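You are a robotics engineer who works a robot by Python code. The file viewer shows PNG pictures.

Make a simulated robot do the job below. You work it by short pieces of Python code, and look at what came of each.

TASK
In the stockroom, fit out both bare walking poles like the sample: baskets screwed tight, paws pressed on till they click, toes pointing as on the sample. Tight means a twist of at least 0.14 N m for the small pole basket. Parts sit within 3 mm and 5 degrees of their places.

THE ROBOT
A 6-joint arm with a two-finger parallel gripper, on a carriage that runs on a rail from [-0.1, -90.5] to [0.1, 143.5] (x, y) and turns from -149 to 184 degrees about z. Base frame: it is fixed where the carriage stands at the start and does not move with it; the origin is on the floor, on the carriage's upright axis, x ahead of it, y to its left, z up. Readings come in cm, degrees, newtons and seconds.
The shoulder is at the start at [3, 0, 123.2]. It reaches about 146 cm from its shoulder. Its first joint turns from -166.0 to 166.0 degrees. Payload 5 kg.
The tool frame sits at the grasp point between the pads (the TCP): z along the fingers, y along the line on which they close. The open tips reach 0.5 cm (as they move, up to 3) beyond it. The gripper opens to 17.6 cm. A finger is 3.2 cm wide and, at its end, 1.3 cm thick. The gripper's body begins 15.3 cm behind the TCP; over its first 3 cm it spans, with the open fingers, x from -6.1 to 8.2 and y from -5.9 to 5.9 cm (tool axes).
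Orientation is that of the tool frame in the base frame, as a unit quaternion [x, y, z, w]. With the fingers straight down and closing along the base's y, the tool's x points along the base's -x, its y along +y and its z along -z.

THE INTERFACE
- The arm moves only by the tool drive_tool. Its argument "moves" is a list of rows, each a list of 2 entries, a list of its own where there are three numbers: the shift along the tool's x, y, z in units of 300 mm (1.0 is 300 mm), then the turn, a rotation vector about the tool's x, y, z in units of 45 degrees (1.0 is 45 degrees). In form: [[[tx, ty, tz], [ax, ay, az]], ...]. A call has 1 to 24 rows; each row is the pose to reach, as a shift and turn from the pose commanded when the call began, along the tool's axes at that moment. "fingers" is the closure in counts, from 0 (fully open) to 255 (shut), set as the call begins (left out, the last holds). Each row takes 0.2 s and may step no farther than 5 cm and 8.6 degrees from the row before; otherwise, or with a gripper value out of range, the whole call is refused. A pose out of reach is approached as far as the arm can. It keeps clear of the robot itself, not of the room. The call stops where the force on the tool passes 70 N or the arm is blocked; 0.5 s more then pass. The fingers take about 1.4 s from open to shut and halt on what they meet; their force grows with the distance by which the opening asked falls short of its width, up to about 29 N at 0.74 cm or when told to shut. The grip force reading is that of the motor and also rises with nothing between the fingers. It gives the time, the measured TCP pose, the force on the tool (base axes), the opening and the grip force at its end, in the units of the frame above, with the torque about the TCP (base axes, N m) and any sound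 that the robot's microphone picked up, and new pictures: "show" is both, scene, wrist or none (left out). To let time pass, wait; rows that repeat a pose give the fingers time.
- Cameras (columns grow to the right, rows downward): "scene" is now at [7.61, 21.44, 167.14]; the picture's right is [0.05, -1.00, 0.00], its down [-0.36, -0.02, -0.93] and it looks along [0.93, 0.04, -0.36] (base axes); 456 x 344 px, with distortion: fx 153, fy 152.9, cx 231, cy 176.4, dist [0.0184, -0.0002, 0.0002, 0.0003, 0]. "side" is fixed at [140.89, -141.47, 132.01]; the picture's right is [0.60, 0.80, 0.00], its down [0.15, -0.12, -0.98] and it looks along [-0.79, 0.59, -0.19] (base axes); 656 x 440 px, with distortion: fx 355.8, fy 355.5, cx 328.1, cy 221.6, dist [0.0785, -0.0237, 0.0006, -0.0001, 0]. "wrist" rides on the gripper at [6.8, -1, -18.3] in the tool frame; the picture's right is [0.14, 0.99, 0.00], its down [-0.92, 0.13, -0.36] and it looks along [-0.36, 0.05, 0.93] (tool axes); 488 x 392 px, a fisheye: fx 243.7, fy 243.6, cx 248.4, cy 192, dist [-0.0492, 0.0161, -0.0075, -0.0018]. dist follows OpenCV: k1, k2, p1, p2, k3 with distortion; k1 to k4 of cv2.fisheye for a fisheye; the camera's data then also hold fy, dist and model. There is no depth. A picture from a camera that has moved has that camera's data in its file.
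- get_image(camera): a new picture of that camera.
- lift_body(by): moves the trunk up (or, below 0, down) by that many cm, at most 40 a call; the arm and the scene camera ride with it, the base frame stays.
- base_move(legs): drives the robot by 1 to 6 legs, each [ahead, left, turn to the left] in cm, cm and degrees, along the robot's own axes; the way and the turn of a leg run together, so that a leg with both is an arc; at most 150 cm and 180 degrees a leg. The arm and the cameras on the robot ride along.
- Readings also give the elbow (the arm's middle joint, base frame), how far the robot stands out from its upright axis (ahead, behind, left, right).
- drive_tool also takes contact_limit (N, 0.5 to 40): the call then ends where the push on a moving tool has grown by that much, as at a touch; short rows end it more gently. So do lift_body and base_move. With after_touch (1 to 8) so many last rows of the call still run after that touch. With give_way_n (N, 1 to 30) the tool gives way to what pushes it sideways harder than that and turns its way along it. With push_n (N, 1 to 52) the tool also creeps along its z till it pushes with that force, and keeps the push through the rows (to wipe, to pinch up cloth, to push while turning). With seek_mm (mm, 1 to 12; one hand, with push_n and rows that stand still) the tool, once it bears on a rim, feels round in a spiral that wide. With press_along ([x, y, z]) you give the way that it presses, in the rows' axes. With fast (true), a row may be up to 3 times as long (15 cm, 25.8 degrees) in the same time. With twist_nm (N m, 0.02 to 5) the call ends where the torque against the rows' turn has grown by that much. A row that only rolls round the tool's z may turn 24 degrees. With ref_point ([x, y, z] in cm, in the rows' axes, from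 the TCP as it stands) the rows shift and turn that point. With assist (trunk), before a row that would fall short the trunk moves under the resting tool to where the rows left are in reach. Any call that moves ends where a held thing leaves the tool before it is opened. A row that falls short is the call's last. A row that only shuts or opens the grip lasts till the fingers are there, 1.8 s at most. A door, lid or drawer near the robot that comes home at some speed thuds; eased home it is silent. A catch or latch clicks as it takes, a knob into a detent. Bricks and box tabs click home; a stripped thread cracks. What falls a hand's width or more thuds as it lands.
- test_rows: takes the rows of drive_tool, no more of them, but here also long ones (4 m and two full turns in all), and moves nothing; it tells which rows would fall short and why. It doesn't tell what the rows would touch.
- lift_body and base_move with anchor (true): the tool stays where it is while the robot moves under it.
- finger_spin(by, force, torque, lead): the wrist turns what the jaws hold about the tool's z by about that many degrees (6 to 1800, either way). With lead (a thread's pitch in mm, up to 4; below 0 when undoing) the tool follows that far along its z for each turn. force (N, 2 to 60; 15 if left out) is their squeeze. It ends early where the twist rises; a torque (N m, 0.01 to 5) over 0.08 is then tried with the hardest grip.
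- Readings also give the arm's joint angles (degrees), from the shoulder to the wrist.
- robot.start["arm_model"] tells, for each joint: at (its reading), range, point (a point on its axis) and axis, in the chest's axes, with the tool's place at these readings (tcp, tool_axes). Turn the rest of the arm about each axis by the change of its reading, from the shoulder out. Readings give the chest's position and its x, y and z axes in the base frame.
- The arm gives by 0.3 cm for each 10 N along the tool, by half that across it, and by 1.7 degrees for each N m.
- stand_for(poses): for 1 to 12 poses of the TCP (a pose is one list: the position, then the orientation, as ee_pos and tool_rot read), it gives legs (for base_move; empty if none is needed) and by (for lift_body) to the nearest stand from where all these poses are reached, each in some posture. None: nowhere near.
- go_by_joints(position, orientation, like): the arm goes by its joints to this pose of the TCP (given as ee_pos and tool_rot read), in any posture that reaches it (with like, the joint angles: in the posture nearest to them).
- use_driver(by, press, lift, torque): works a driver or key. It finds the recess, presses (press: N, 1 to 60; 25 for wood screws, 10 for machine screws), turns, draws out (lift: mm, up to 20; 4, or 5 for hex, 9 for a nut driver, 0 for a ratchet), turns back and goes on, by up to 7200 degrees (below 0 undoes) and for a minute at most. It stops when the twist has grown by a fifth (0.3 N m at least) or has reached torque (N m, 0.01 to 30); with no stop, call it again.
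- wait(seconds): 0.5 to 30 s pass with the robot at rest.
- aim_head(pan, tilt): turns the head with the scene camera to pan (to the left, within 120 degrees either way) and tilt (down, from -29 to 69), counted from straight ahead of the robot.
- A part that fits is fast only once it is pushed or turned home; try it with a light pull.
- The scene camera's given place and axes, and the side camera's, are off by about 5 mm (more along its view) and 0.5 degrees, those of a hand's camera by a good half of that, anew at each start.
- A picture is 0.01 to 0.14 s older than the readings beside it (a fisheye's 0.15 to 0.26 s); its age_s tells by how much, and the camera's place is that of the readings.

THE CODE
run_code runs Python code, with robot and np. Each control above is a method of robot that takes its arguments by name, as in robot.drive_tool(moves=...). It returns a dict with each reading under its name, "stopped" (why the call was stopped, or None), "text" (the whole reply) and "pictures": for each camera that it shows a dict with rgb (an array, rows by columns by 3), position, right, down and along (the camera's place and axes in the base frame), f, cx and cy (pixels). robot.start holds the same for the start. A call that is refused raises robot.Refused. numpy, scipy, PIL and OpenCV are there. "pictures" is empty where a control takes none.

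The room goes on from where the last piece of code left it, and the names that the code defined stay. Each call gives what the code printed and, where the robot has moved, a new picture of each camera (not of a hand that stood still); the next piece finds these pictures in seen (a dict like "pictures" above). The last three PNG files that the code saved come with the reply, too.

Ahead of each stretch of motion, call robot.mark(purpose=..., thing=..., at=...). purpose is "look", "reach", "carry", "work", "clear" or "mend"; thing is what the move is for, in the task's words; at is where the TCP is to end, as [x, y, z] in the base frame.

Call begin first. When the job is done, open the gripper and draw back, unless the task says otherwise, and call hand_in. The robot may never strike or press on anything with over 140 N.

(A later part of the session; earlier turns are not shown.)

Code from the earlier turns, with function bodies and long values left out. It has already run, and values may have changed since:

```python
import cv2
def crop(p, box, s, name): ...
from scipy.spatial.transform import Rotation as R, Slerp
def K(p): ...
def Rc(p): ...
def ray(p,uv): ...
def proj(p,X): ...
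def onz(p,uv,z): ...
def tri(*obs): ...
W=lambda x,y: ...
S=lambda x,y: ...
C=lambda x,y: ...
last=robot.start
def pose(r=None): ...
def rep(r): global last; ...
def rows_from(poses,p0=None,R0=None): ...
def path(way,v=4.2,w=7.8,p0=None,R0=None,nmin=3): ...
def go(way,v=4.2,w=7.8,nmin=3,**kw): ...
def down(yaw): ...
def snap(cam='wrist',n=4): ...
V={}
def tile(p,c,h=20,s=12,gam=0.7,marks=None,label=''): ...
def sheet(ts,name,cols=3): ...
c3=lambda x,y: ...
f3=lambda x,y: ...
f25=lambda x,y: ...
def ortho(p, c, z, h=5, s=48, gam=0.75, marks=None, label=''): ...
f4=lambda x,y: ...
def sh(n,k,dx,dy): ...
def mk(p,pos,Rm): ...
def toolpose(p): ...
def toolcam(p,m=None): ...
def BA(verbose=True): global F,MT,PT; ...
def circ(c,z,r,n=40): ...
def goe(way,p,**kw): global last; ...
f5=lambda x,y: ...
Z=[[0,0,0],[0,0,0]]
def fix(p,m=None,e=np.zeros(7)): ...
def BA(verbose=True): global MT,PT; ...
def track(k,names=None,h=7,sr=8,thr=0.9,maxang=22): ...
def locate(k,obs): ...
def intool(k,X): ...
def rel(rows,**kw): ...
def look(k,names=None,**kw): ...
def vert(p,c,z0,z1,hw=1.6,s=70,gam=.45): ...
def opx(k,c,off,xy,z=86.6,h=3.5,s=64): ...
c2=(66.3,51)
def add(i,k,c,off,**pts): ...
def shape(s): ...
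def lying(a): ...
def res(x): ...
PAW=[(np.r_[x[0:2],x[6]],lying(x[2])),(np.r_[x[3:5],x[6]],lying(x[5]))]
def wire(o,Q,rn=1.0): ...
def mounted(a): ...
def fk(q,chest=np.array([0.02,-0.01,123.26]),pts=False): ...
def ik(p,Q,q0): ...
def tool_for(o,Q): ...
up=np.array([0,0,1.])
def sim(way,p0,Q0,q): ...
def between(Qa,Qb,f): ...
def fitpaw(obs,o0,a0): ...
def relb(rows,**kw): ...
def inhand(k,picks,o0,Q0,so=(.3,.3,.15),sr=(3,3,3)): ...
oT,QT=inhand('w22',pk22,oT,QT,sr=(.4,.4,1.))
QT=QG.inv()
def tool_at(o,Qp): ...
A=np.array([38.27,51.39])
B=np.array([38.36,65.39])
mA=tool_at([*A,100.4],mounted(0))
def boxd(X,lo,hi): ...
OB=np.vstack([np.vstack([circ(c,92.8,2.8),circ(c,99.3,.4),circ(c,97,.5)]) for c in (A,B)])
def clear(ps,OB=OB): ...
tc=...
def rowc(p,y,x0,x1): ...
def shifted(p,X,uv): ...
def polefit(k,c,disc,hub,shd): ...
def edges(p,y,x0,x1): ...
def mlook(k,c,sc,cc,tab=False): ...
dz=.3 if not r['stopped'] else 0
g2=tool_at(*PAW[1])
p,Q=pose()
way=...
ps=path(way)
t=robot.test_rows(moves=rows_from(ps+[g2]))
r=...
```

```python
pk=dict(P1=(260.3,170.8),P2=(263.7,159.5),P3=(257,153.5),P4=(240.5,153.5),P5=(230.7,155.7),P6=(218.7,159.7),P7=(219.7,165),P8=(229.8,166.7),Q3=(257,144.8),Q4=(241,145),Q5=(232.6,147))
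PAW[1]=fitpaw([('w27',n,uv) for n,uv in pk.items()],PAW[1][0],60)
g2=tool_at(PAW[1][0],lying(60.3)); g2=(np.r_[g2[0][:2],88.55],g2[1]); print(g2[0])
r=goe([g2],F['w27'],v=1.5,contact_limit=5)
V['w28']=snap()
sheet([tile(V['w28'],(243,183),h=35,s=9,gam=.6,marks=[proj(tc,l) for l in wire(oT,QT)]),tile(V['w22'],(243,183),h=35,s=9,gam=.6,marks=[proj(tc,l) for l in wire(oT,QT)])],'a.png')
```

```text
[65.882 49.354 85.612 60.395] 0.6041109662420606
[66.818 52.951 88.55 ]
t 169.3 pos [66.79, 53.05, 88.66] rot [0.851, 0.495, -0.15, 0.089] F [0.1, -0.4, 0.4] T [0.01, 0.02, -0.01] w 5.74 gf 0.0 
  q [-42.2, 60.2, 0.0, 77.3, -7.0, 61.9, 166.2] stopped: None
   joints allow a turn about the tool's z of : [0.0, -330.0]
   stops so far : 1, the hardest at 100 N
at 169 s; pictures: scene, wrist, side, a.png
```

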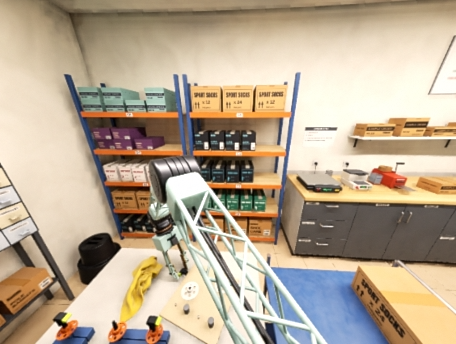

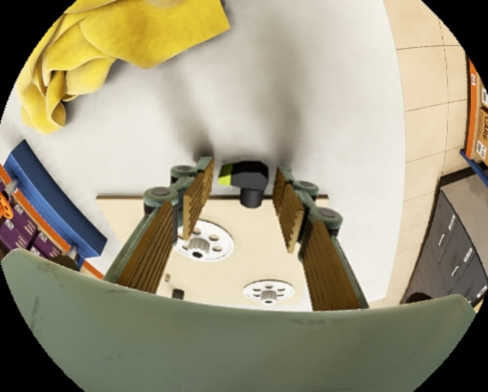

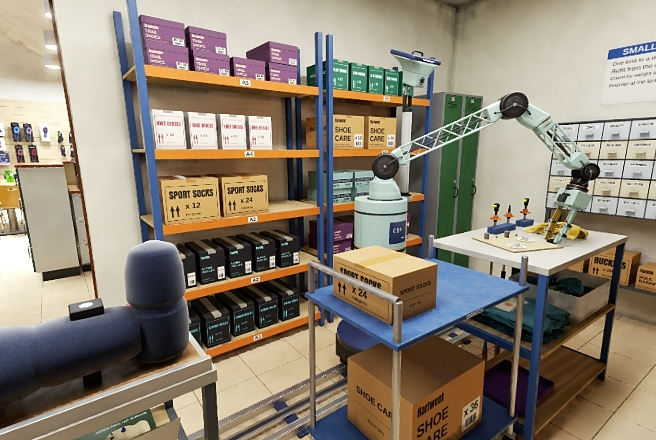

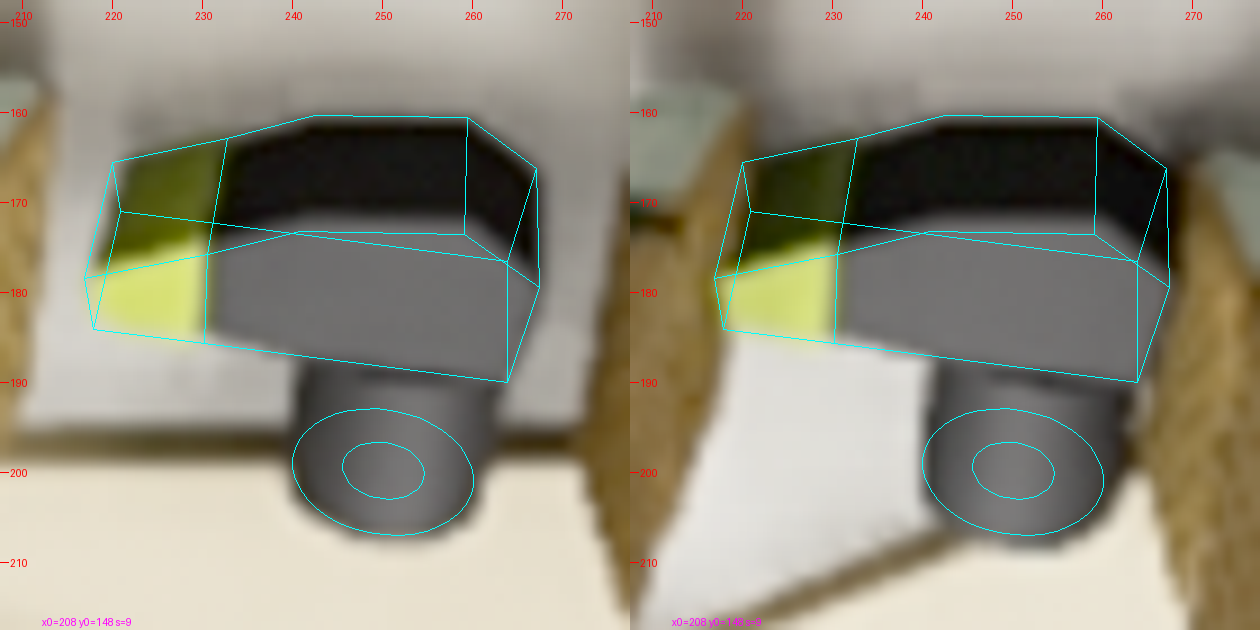

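```python
u2=PAW[1][1].apply([0,0,1])
r=relb([-u2*.18-up*.25],contact_limit=4)
r=rep(robot.drive_tool(moves=[Z],fingers=255))
V['w29']=snap()
sheet([tile(V['w29'],(243,183),h=35,s=9,gam=.6,marks=[proj(tc,l) for l in wire(oT,QT)]),tile(V['w22'],(243,183),h=35,s=9,gam=.6,marks=[proj(tc,l) for l in wire(oT,QT)])],'a.png')
```

```text
t 170.0 pos [66.65, 52.82, 88.4] rot [0.851, 0.495, -0.15, 0.089] F [0.3, 0.9, -0.3] T [-0.04, -0.07, 0.01] w 5.74 gf 0.0 
  q [-42.2, 60.3, 0.0, 77.6, -7.1, 61.5, 166.3] stopped: None
   joints allow a turn about the tool's z of : [0.0, -330.0]
   stops so far : 1, the hardest at 100 N
t 171.2 pos [66.67, 52.79, 88.39] rot [0.851, 0.495, -0.152, 0.088] F [0.4, 0.5, 0.4] T [-0.01, -0.01, 0.02] w 4.47 gf 28.3 
  q [-42.1, 60.3, 0.0, 77.6, -7.0, 61.4, 166.2] stopped: None
   mean force : [-0.14, -0.17, -0.06]
   joints allow a turn about the tool's z of : [0.0, -330.0]
   stops so far : 1, the hardest at 100 N
at 171 s; pictures: scene, wrist, side, a.png
```

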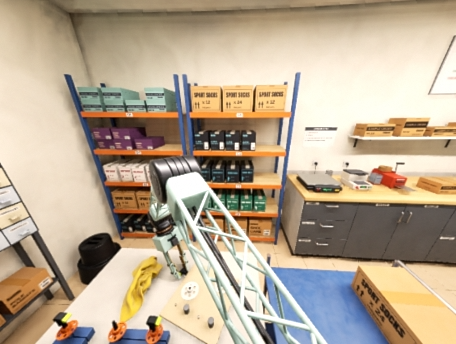

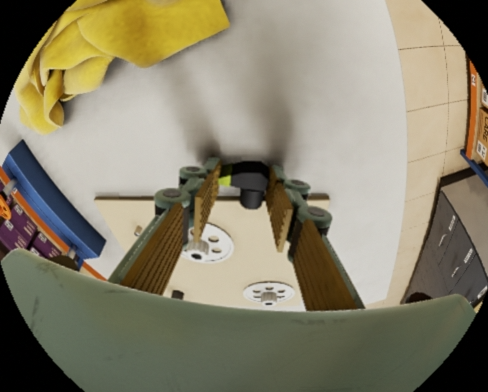

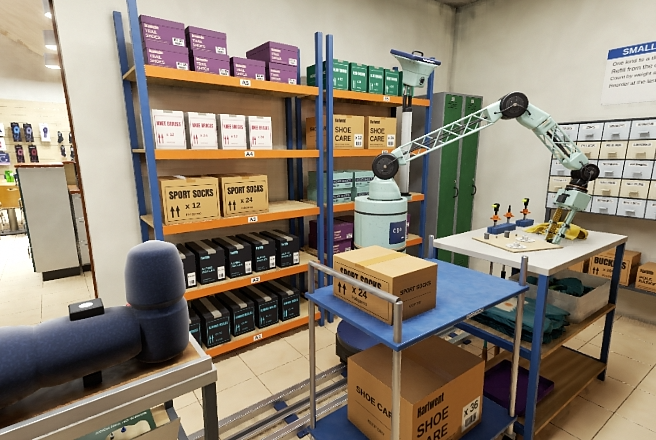

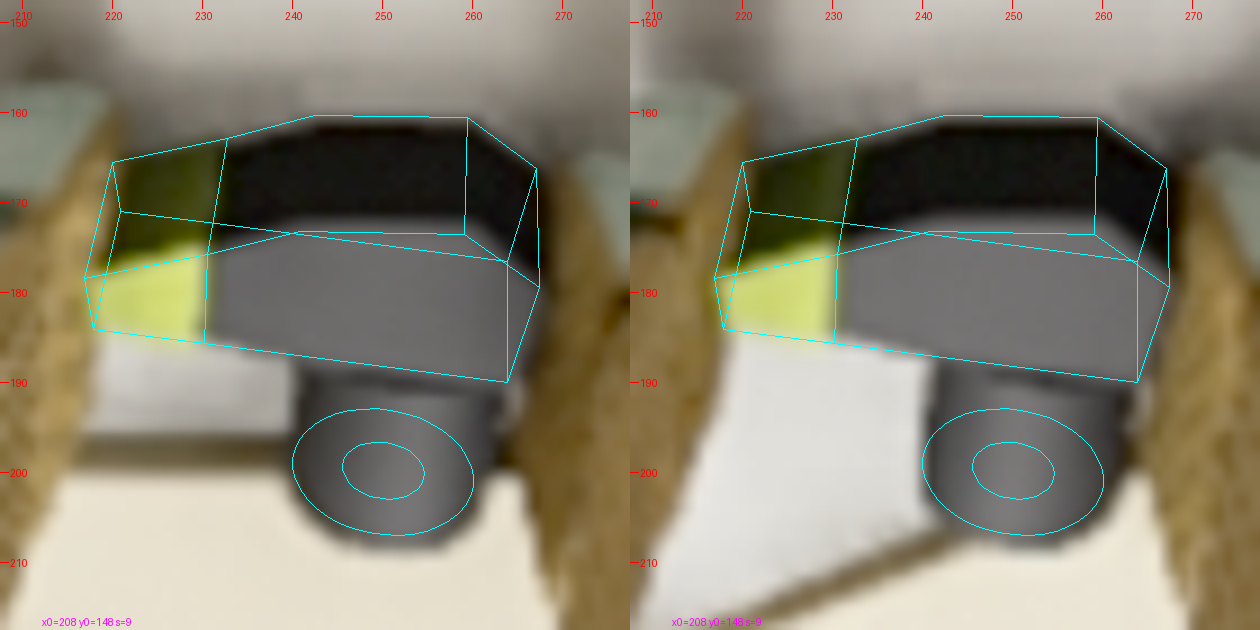

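```python
mB=(np.array([40.3,64.41,103.9]),mA[1])
p,Q=pose()
way=[(p+[-.6,.4,6],between(Q,mB[1],.03)),([56,59,103],between(Q,mB[1],.45)),(mB[0]+[1,-.2,1.8],between(Q,mB[1],.99)),mB]
ps=path(way)
OB2=np.vstack([OB]+wire(np.r_[A,97],mounted(0))+wire(np.array([38.36,84.43,97]),mounted(0))+[np.array([[x,y,90.] for x in range(44,72,3) for y in range(60,78,3)])])
print(np.array(clear(ps,OB2)))
t=robot.test_rows(moves=rows_from(ps+[(mB[0]-up*4,mB[1])])); print(t['text'],len(ps))
if 'every row' in t['text']:
    robot.mark(purpose='carry',thing='second paw',at=[40.3,64.4,100.9])
    r=rep(robot.drive_tool(moves=rows_from((ps+ps[-1:]*2)[:24])))
    mlook('30',B,(510,205),(115,320),True)
    print([(y,*map(float,edges(V['w30'],y,234,266))) for y in (196,200,202,210,212,214,218,221)])
    sheet([tile(V[k],(248,220),h=50,s=6,gam=.6) for k in('w30','w24')],'b.png')
```

```text
[1.9 3.  4.  5.9 6.3 5.8 6.  6.5 6.6 6.9 7.3 7.6 8.2 7.5 6.9 6.3 5.7 4.8 3.7 3.1 1.7]
every row is in reach 21
t 175.9 pos [40.36, 64.45, 103.92] rot [-0.003, 0.82, 0.002, -0.572] F [-0.9, 0.1, -0.8] T [0.03, -0.02, -0.02] w 4.47 gf 28.6 
  q [-43.2, 63.5, 0.0, 76.0, 40.8, 100.6, 26.5] stopped: None
   mean force : [-0.44, -0.15, -0.95]
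   joints allow a turn about the tool's z of : [140.0, -190.0]
   stops so far : 1, the hardest at 100 N
    [504 505 506 507 508 509 510 511 512 513 514 515 516]
199 [76 67 47 49 51 56 55 23  4  8 16 41 47]
200 [76 72 62 55 45 40 50 47 43 62 52 26 30]
201 [75 74 63 60 57 55 50 37 36 58 74 81 82]
202 [75 76 68 65 26 12  6  0 37 80 78 77 77]
203 [75 75 76 79 59 51 53 51 69 79 76 76 76]
204 [75 75 75 76 81 83 80 81 78 76 76 75 76]
205 [75 75 75 76 81 33 46 80 76 75 76 75 76]
206 [75 74 75 77 81  0 28 82 76 75 75 76 76]
207 [75 74 75 78 79  2 41 82 76 75 75 75 75]
208 [74 74 75 79 52  1 39 82 76 75 75 75 75]
209 [74 74 74 81 23  0 30 82 76 75 75 75 75]
210 [73 73 74 83 10  2 40 81 76 75 75 75 75]
211 [73 73 75 84  6  4 49 80 75 75 75 75 75]
[(196, 251.9, 24.0), (200, 251.2, 24.2), (202, 250.76, 22.8), (210, 248.06, 7.8), (212, 247.79, 7.7), (214, 247.69, 7.8), (218, 246.7, 8.0), (221, 246.17, 10.3)]
at 176 s; pictures: scene, wrist, side, a.png, b.png
```

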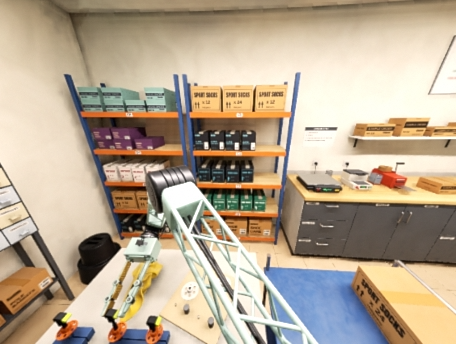

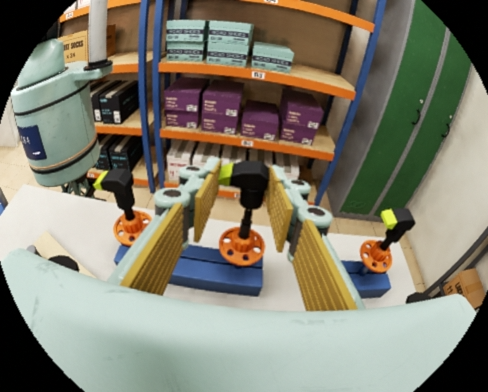

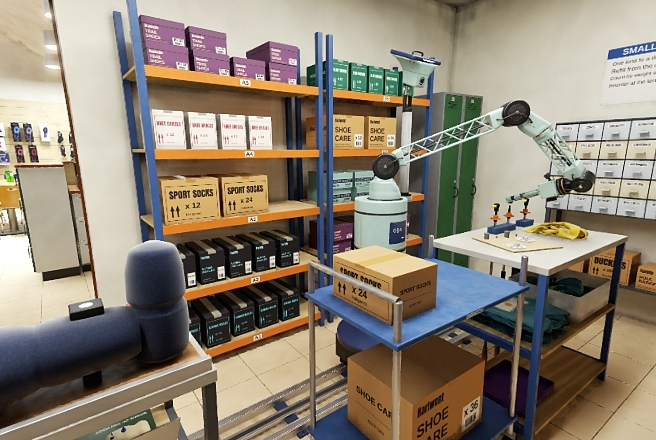

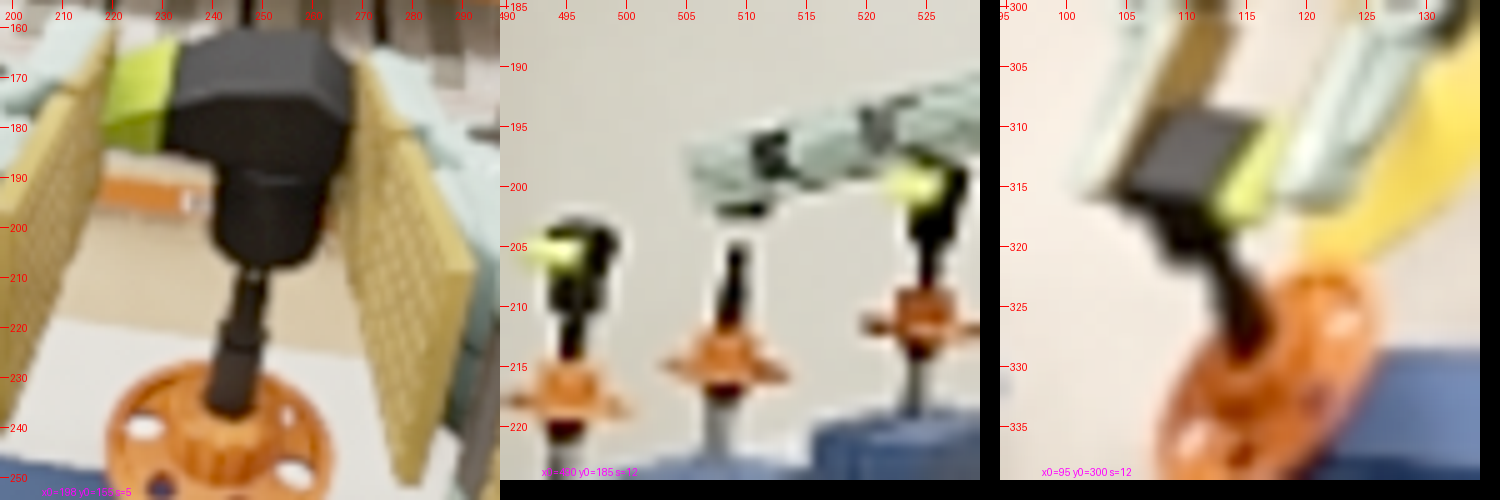

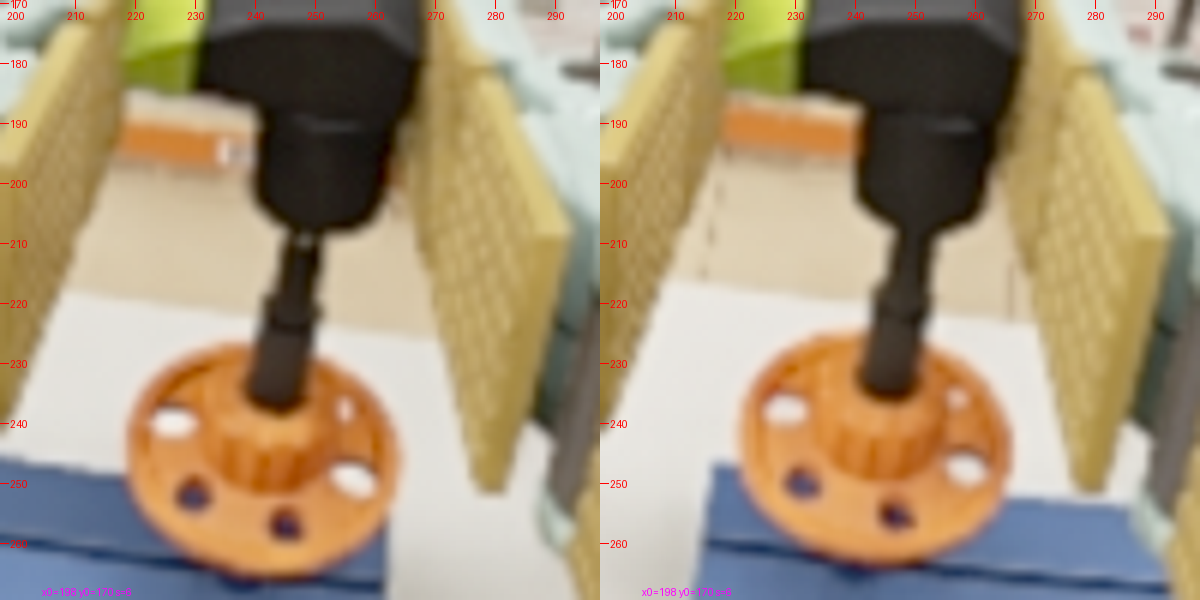

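```python
robot.mark(purpose='work',thing='second paw',at=[40.3,64.4,100.7])
r=relb([[-.08,-.08,-z] for z in np.arange(.3,3.95,.3)],contact_limit=6)
mlook('31',B,(510,205),(115,320))
```

```text
t 178.5 pos [40.27, 64.39, 101.23] rot [-0.002, 0.819, 0.005, -0.574] F [-0.5, 1.0, -1.1] T [0.02, 0.0, -0.01] w 4.47 gf 28.3 
  q [-43.2, 65.1, 0.0, 76.0, 40.9, 99.4, 25.4] stopped: stopped in row 11: the force on the tool changed by as much as was asked; the commanded pose now lies on the row's line, as far along as the tool got
   joints allow a turn about the tool's z of : [140.0, -190.0]
   stops so far : 1, the hardest at 100 N
   stopped in row 11 : the force on the tool changed by as much as was asked; the commanded pose now lies on the row's line, as far along as the tool got
at 178 s; pictures: scene, wrist, side, a.png
```

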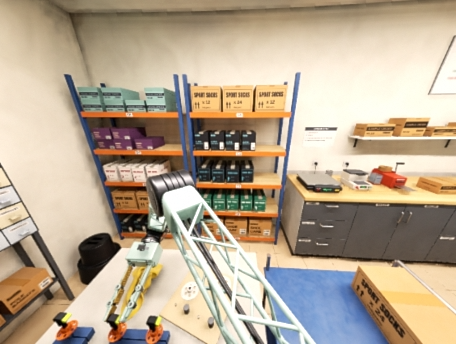

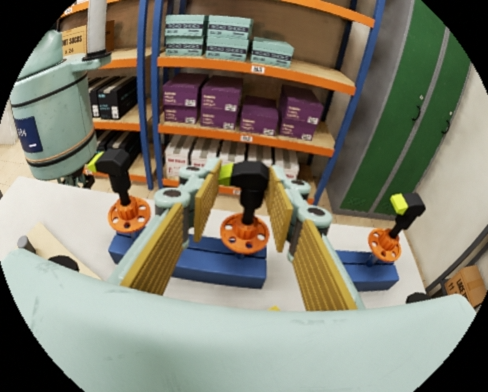

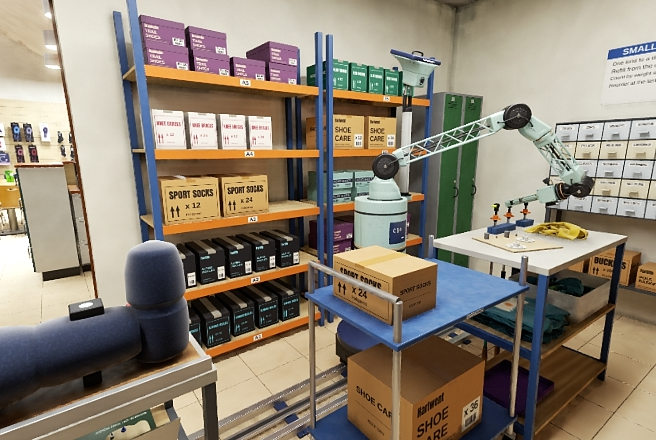

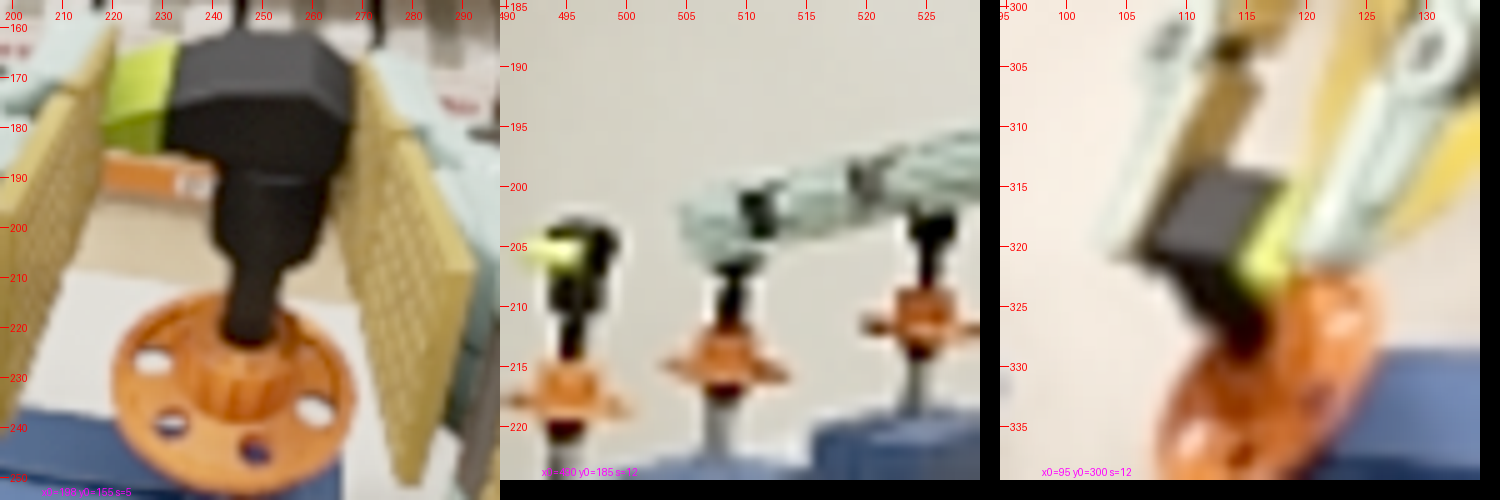

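```python
r=relb([[0,0,-z] for z in (.25,.5,.75,.9,.9,.9)],contact_limit=25)
mlook('32',B,(510,205),(115,320))
```

```text
t 179.8 pos [40.16, 64.45, 100.83] rot [0.0, 0.817, 0.006, -0.577] F [0.6, 8.8, 15.0] T [-0.02, 0.35, -0.06] w 4.47 gf 28.6 
  q [-43.1, 65.6, 0.0, 75.8, 41.1, 99.4, 25.3] stopped: None
   mean force : [1.51, 8.85, 14.58]
   joints allow a turn about the tool's z of : [140.0, -190.0]
   heard : snap
   stops so far : 1, the hardest at 100 N
at 180 s; pictures: scene, wrist, side, a.png
```

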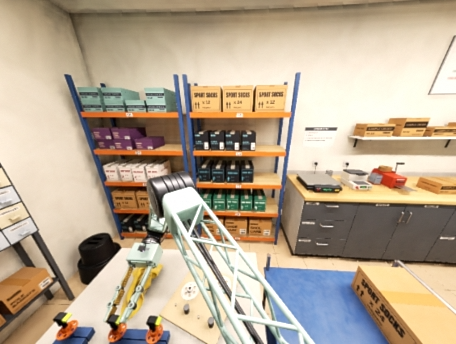

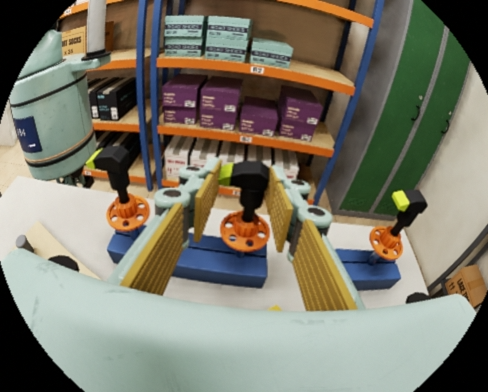

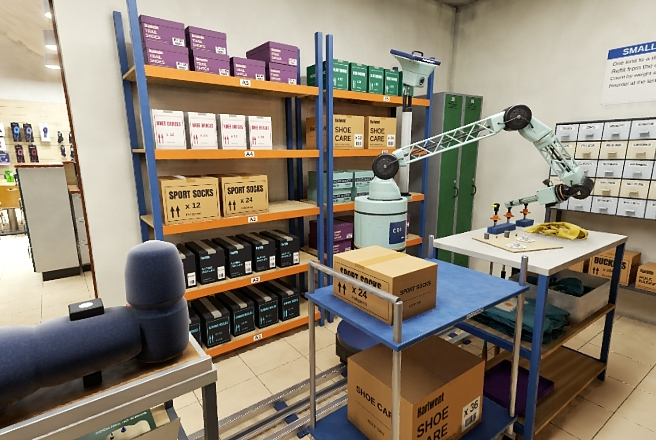

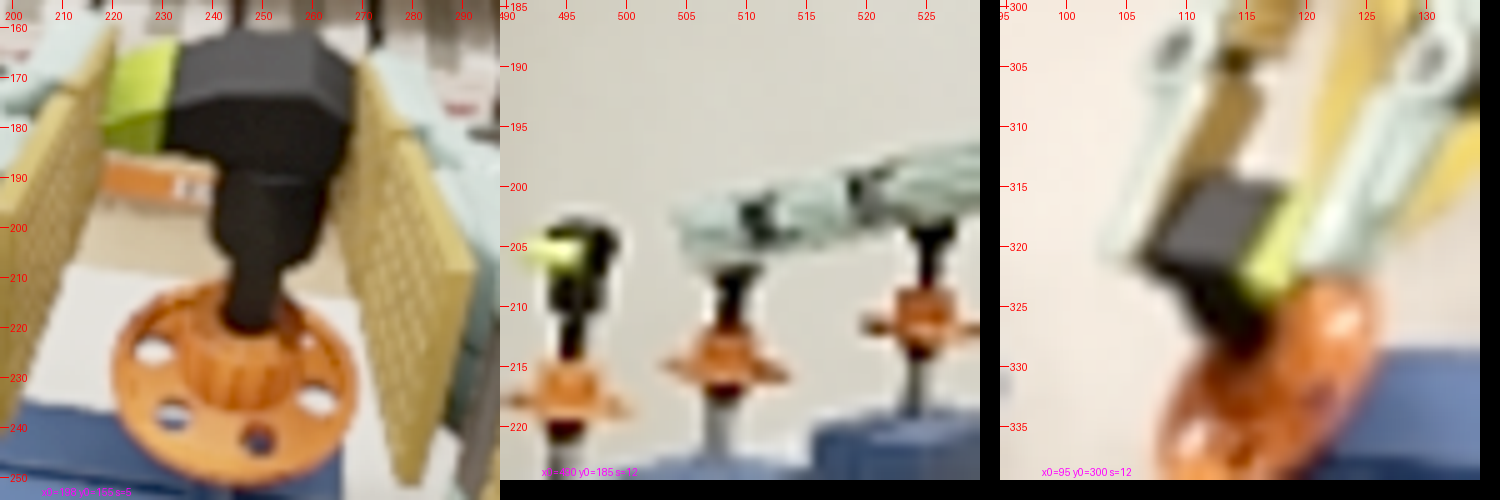

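```python
r=relb([[0,0.03,z] for z in (.3,.5,.63,.63,.63)])
if r['mean force'][2]<-3.5 and r['ee_pos'][2]<101.0:
    robot.mark(purpose='clear',thing='second paw',at=[50,64.4,110])
    r=relb([[0,0,-.2],[0,0,-.2]],fingers=165)
    p,Q=pose()
    Qe=R.from_euler('y',-18,degrees=True)*mA[1]
    ps=path([(p+[4.5,0,2.2],between(Q,Qe,.2)),([50,64.4,110],Qe)],v=3)
    r=rep(robot.drive_tool(moves=rows_from(ps+ps[-1:]),fingers=120))
V['w33']=snap(); F['w33']=fix(V['w33']); V['s33']=snap('side'); V['c33']=snap('scene')
crop(V['w33'],(90,110,420,290),4,'a.png')
sheet([tile(V['s33'],(510,210),h=25,s=12),tile(V['c33'],(108,300),h=60,s=6)],'b.png')
```

```text
t 180.9 pos [40.16, 64.45, 100.88] rot [0.002, 0.822, 0.005, -0.57] F [0.2, 3.8, -6.3] T [-0.02, -0.04, -0.1] w 4.47 gf 28.8 
  q [-43.1, 65.1, 0.0, 76.3, 40.9, 98.7, 25.5] stopped: None
   mean force : [0.44, 3.75, -5.23]
   joints allow a turn about the tool's z of : [140.0, -190.0]
   stops so far : 1, the hardest at 100 N
t 181.7 pos [40.08, 64.3, 100.89] rot [-0.001, 0.819, 0.002, -0.574] F [0.2, 0.5, -0.2] T [0.02, -0.01, 0.0] w 6.25 gf 0.0 
  q [-43.2, 65.3, 0.0, 76.0, 40.8, 99.1, 25.5] stopped: None
   joints allow a turn about the tool's z of : [140.0, -190.0]
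   stops so far : 1, the hardest at 100 N
t 183.7 pos [50.06, 64.18, 109.96] rot [0.003, 0.899, 0.002, -0.438] F [0.0, -0.2, 0.6] T [0.01, -0.05, 0.01] w 9.34 gf 0.1 
  q [-41.2, 56.9, 0.0, 69.6, 31.6, 96.0, 32.4] stopped: None
   joints allow a turn about the tool's z of : [140.0, -200.0]
   stops so far : 1, the hardest at 100 N
at 184 s; pictures: scene, wrist, side, a.png, b.png
```

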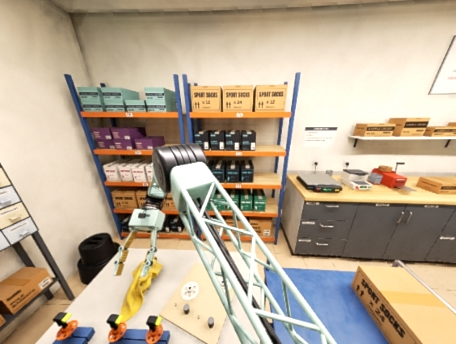

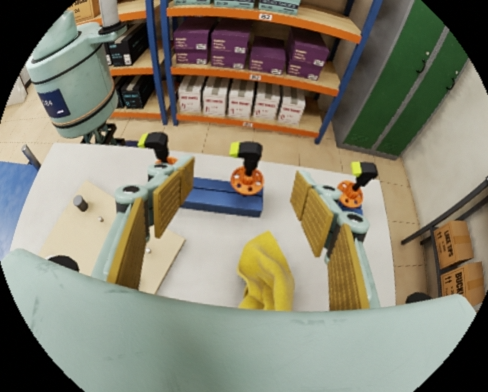

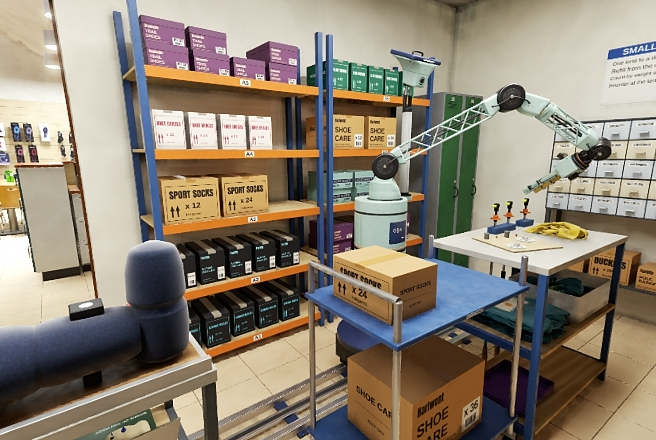

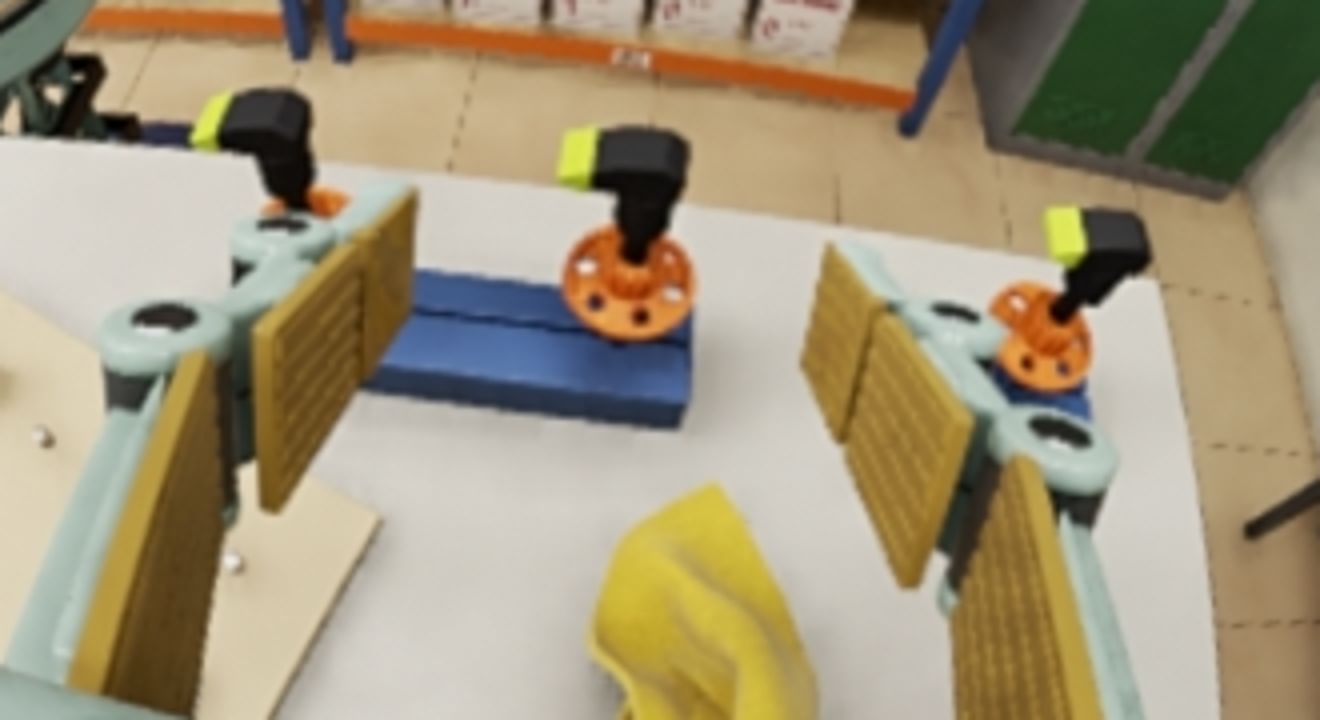

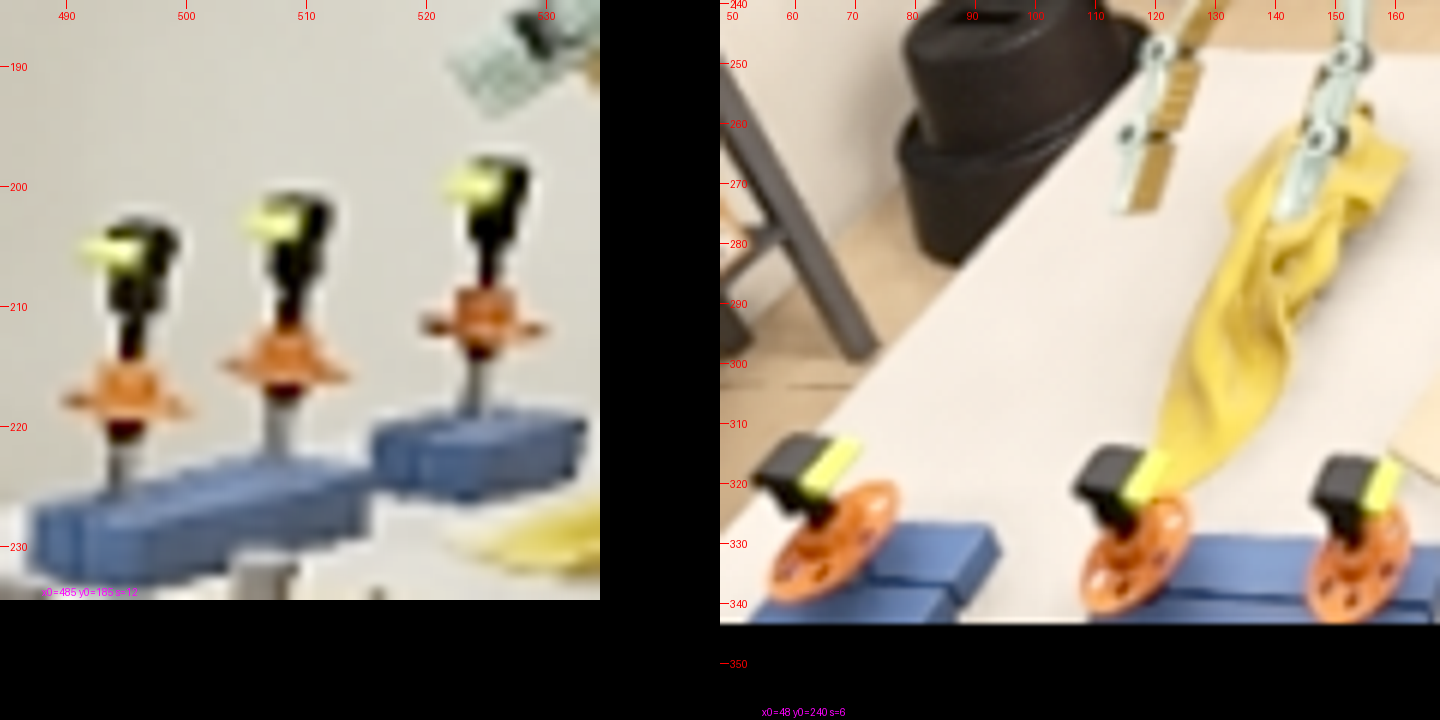

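```python
cs=[A,B,np.array([38.4,84.43])]
pw=shifted(F['w33'],[[*B,92.6]],[(90+629/4-.5,110+282/4-.5)])
pc=shifted(V['c33'],[[*B,92.6]],[(116.6,331.6)])
ms=lambda c: wire(np.r_[c,97.0],mounted(0))+[circ(c,92.6,2.8)]
sheet([ortho(p,c-[0,1],100.4,h=4,s=56,gam=.6,marks=ms(c)) for p in (pw,pc) for c in cs],'a.png')
sheet([ortho(p,c-[0,1],100.4,h=4,s=56,gam=.6) for p in (pw,pc) for c in cs],'b.png')
def toeang(p,c):
    a=np.array(ortho(p,c-[0,1],100.4,h=4,s=56,gam=1)).astype(float); g=a[...,1]-a[...,2]*.3
    yel=(a[...,1]>170)&(a[...,1]-a[...,2]>60)&(a[...,1]>a[...,0]-8)
    n,lab,st,ce=cv2.connectedComponentsWithStats(yel.astype(np.uint8)); i=1+np.argmin(np.linalg.norm(ce[1:]-[130,224],axis=1)); cy,cx=int(ce[i][1]),int(ce[i][0])
    rows=np.arange(cy-32,cy+33); e=[]
    for y in rows:
        s=g[y,cx:cx+70]; th=(s[:8].mean()+s[-8:].mean())/2; j=np.argmax(s<th); e.append(cx+j-(th-s[j])/(s[j-1]-s[j]+1e-9))
    return round(float(np.degrees(np.arctan(np.polyfit(rows,e,1)[0]))),1)
print('toe angles wrist',[toeang(pw,c) for c in cs],'head',[toeang(pc,c) for c in cs])
```

```text
toe angles wrist [0.2, 1.1, 0.9] head [0.0, -2.2, 0.1]
at 184 s; pictures: a.png, b.png
```

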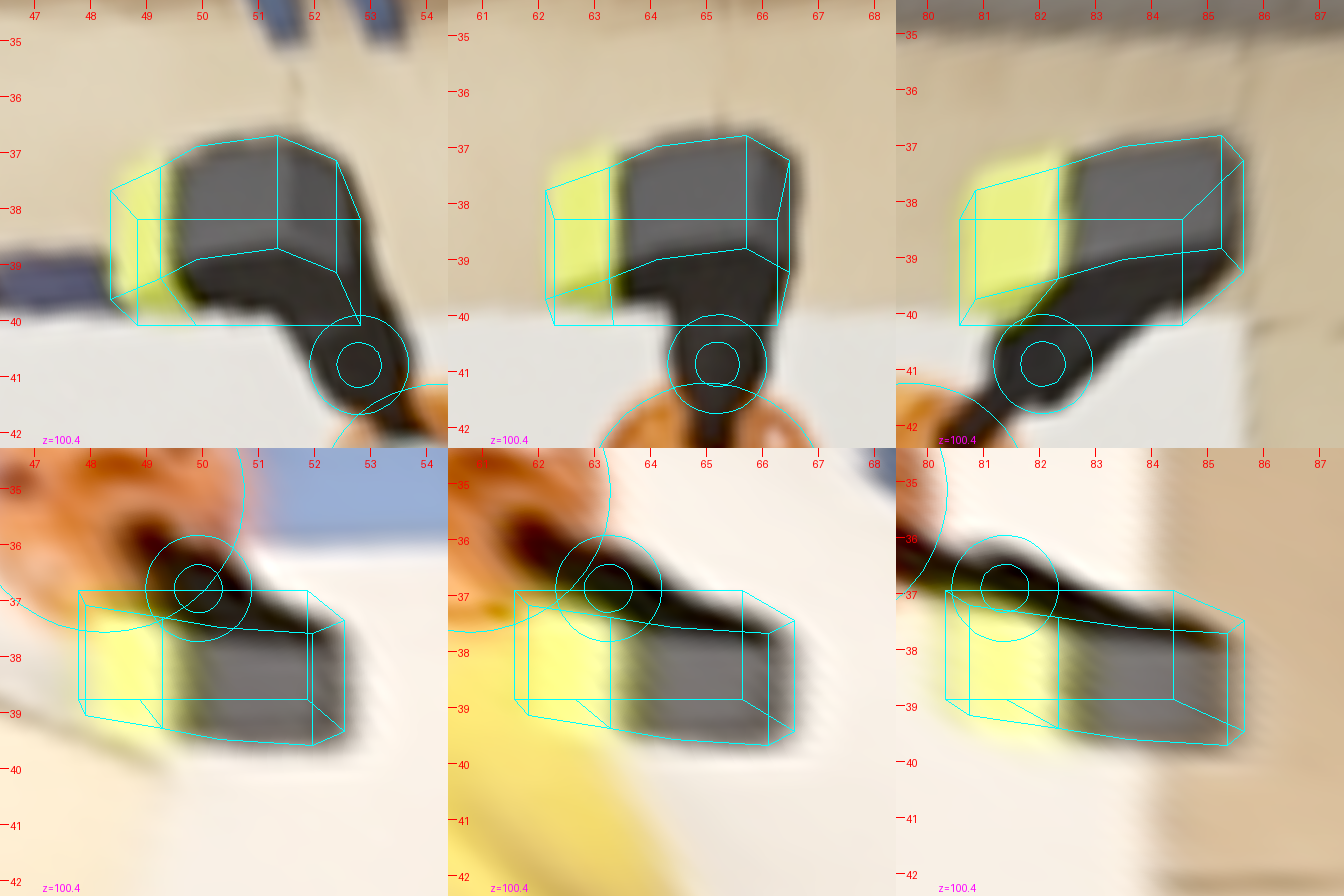

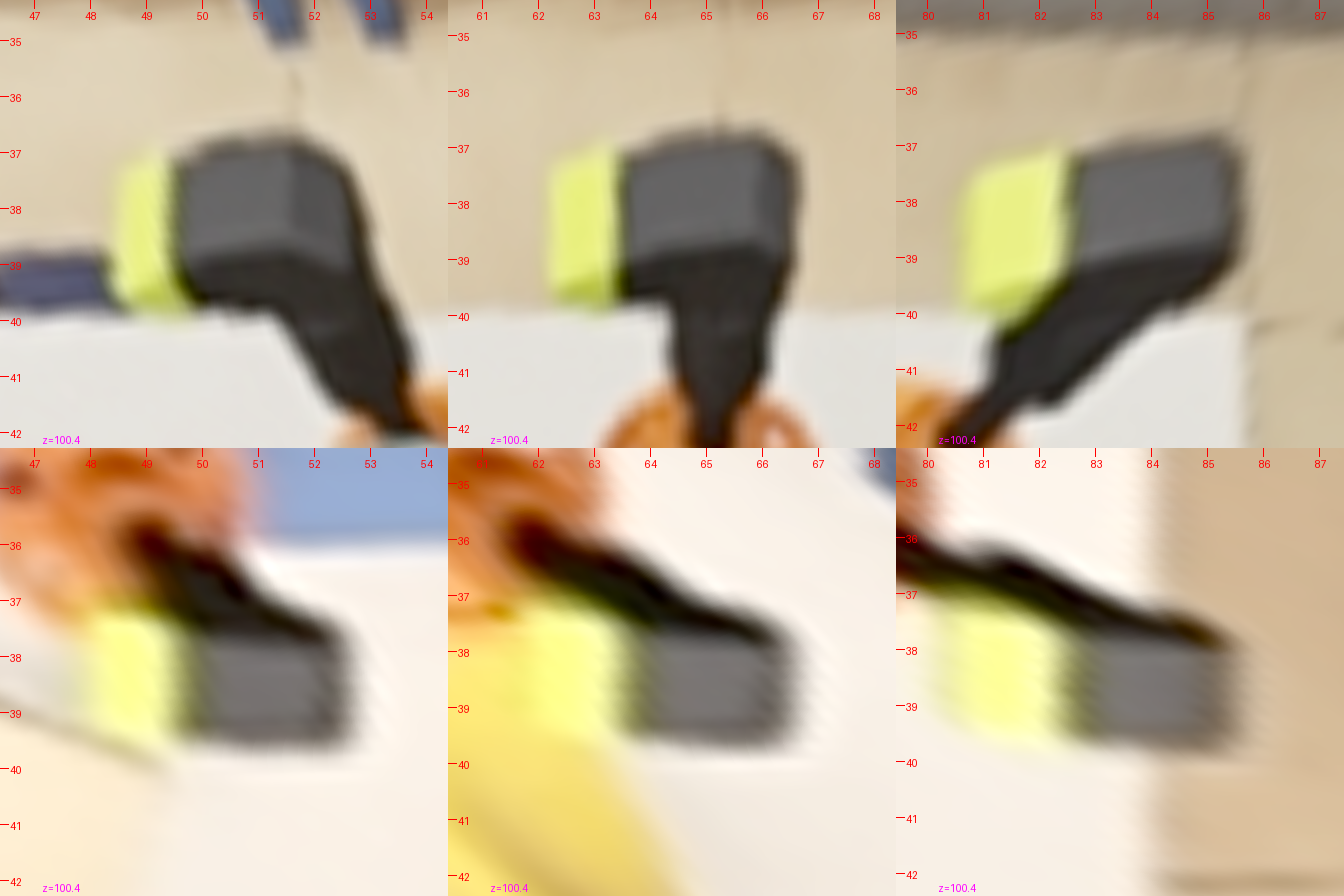

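Request:
hand_in()

```text
Handed in.
```

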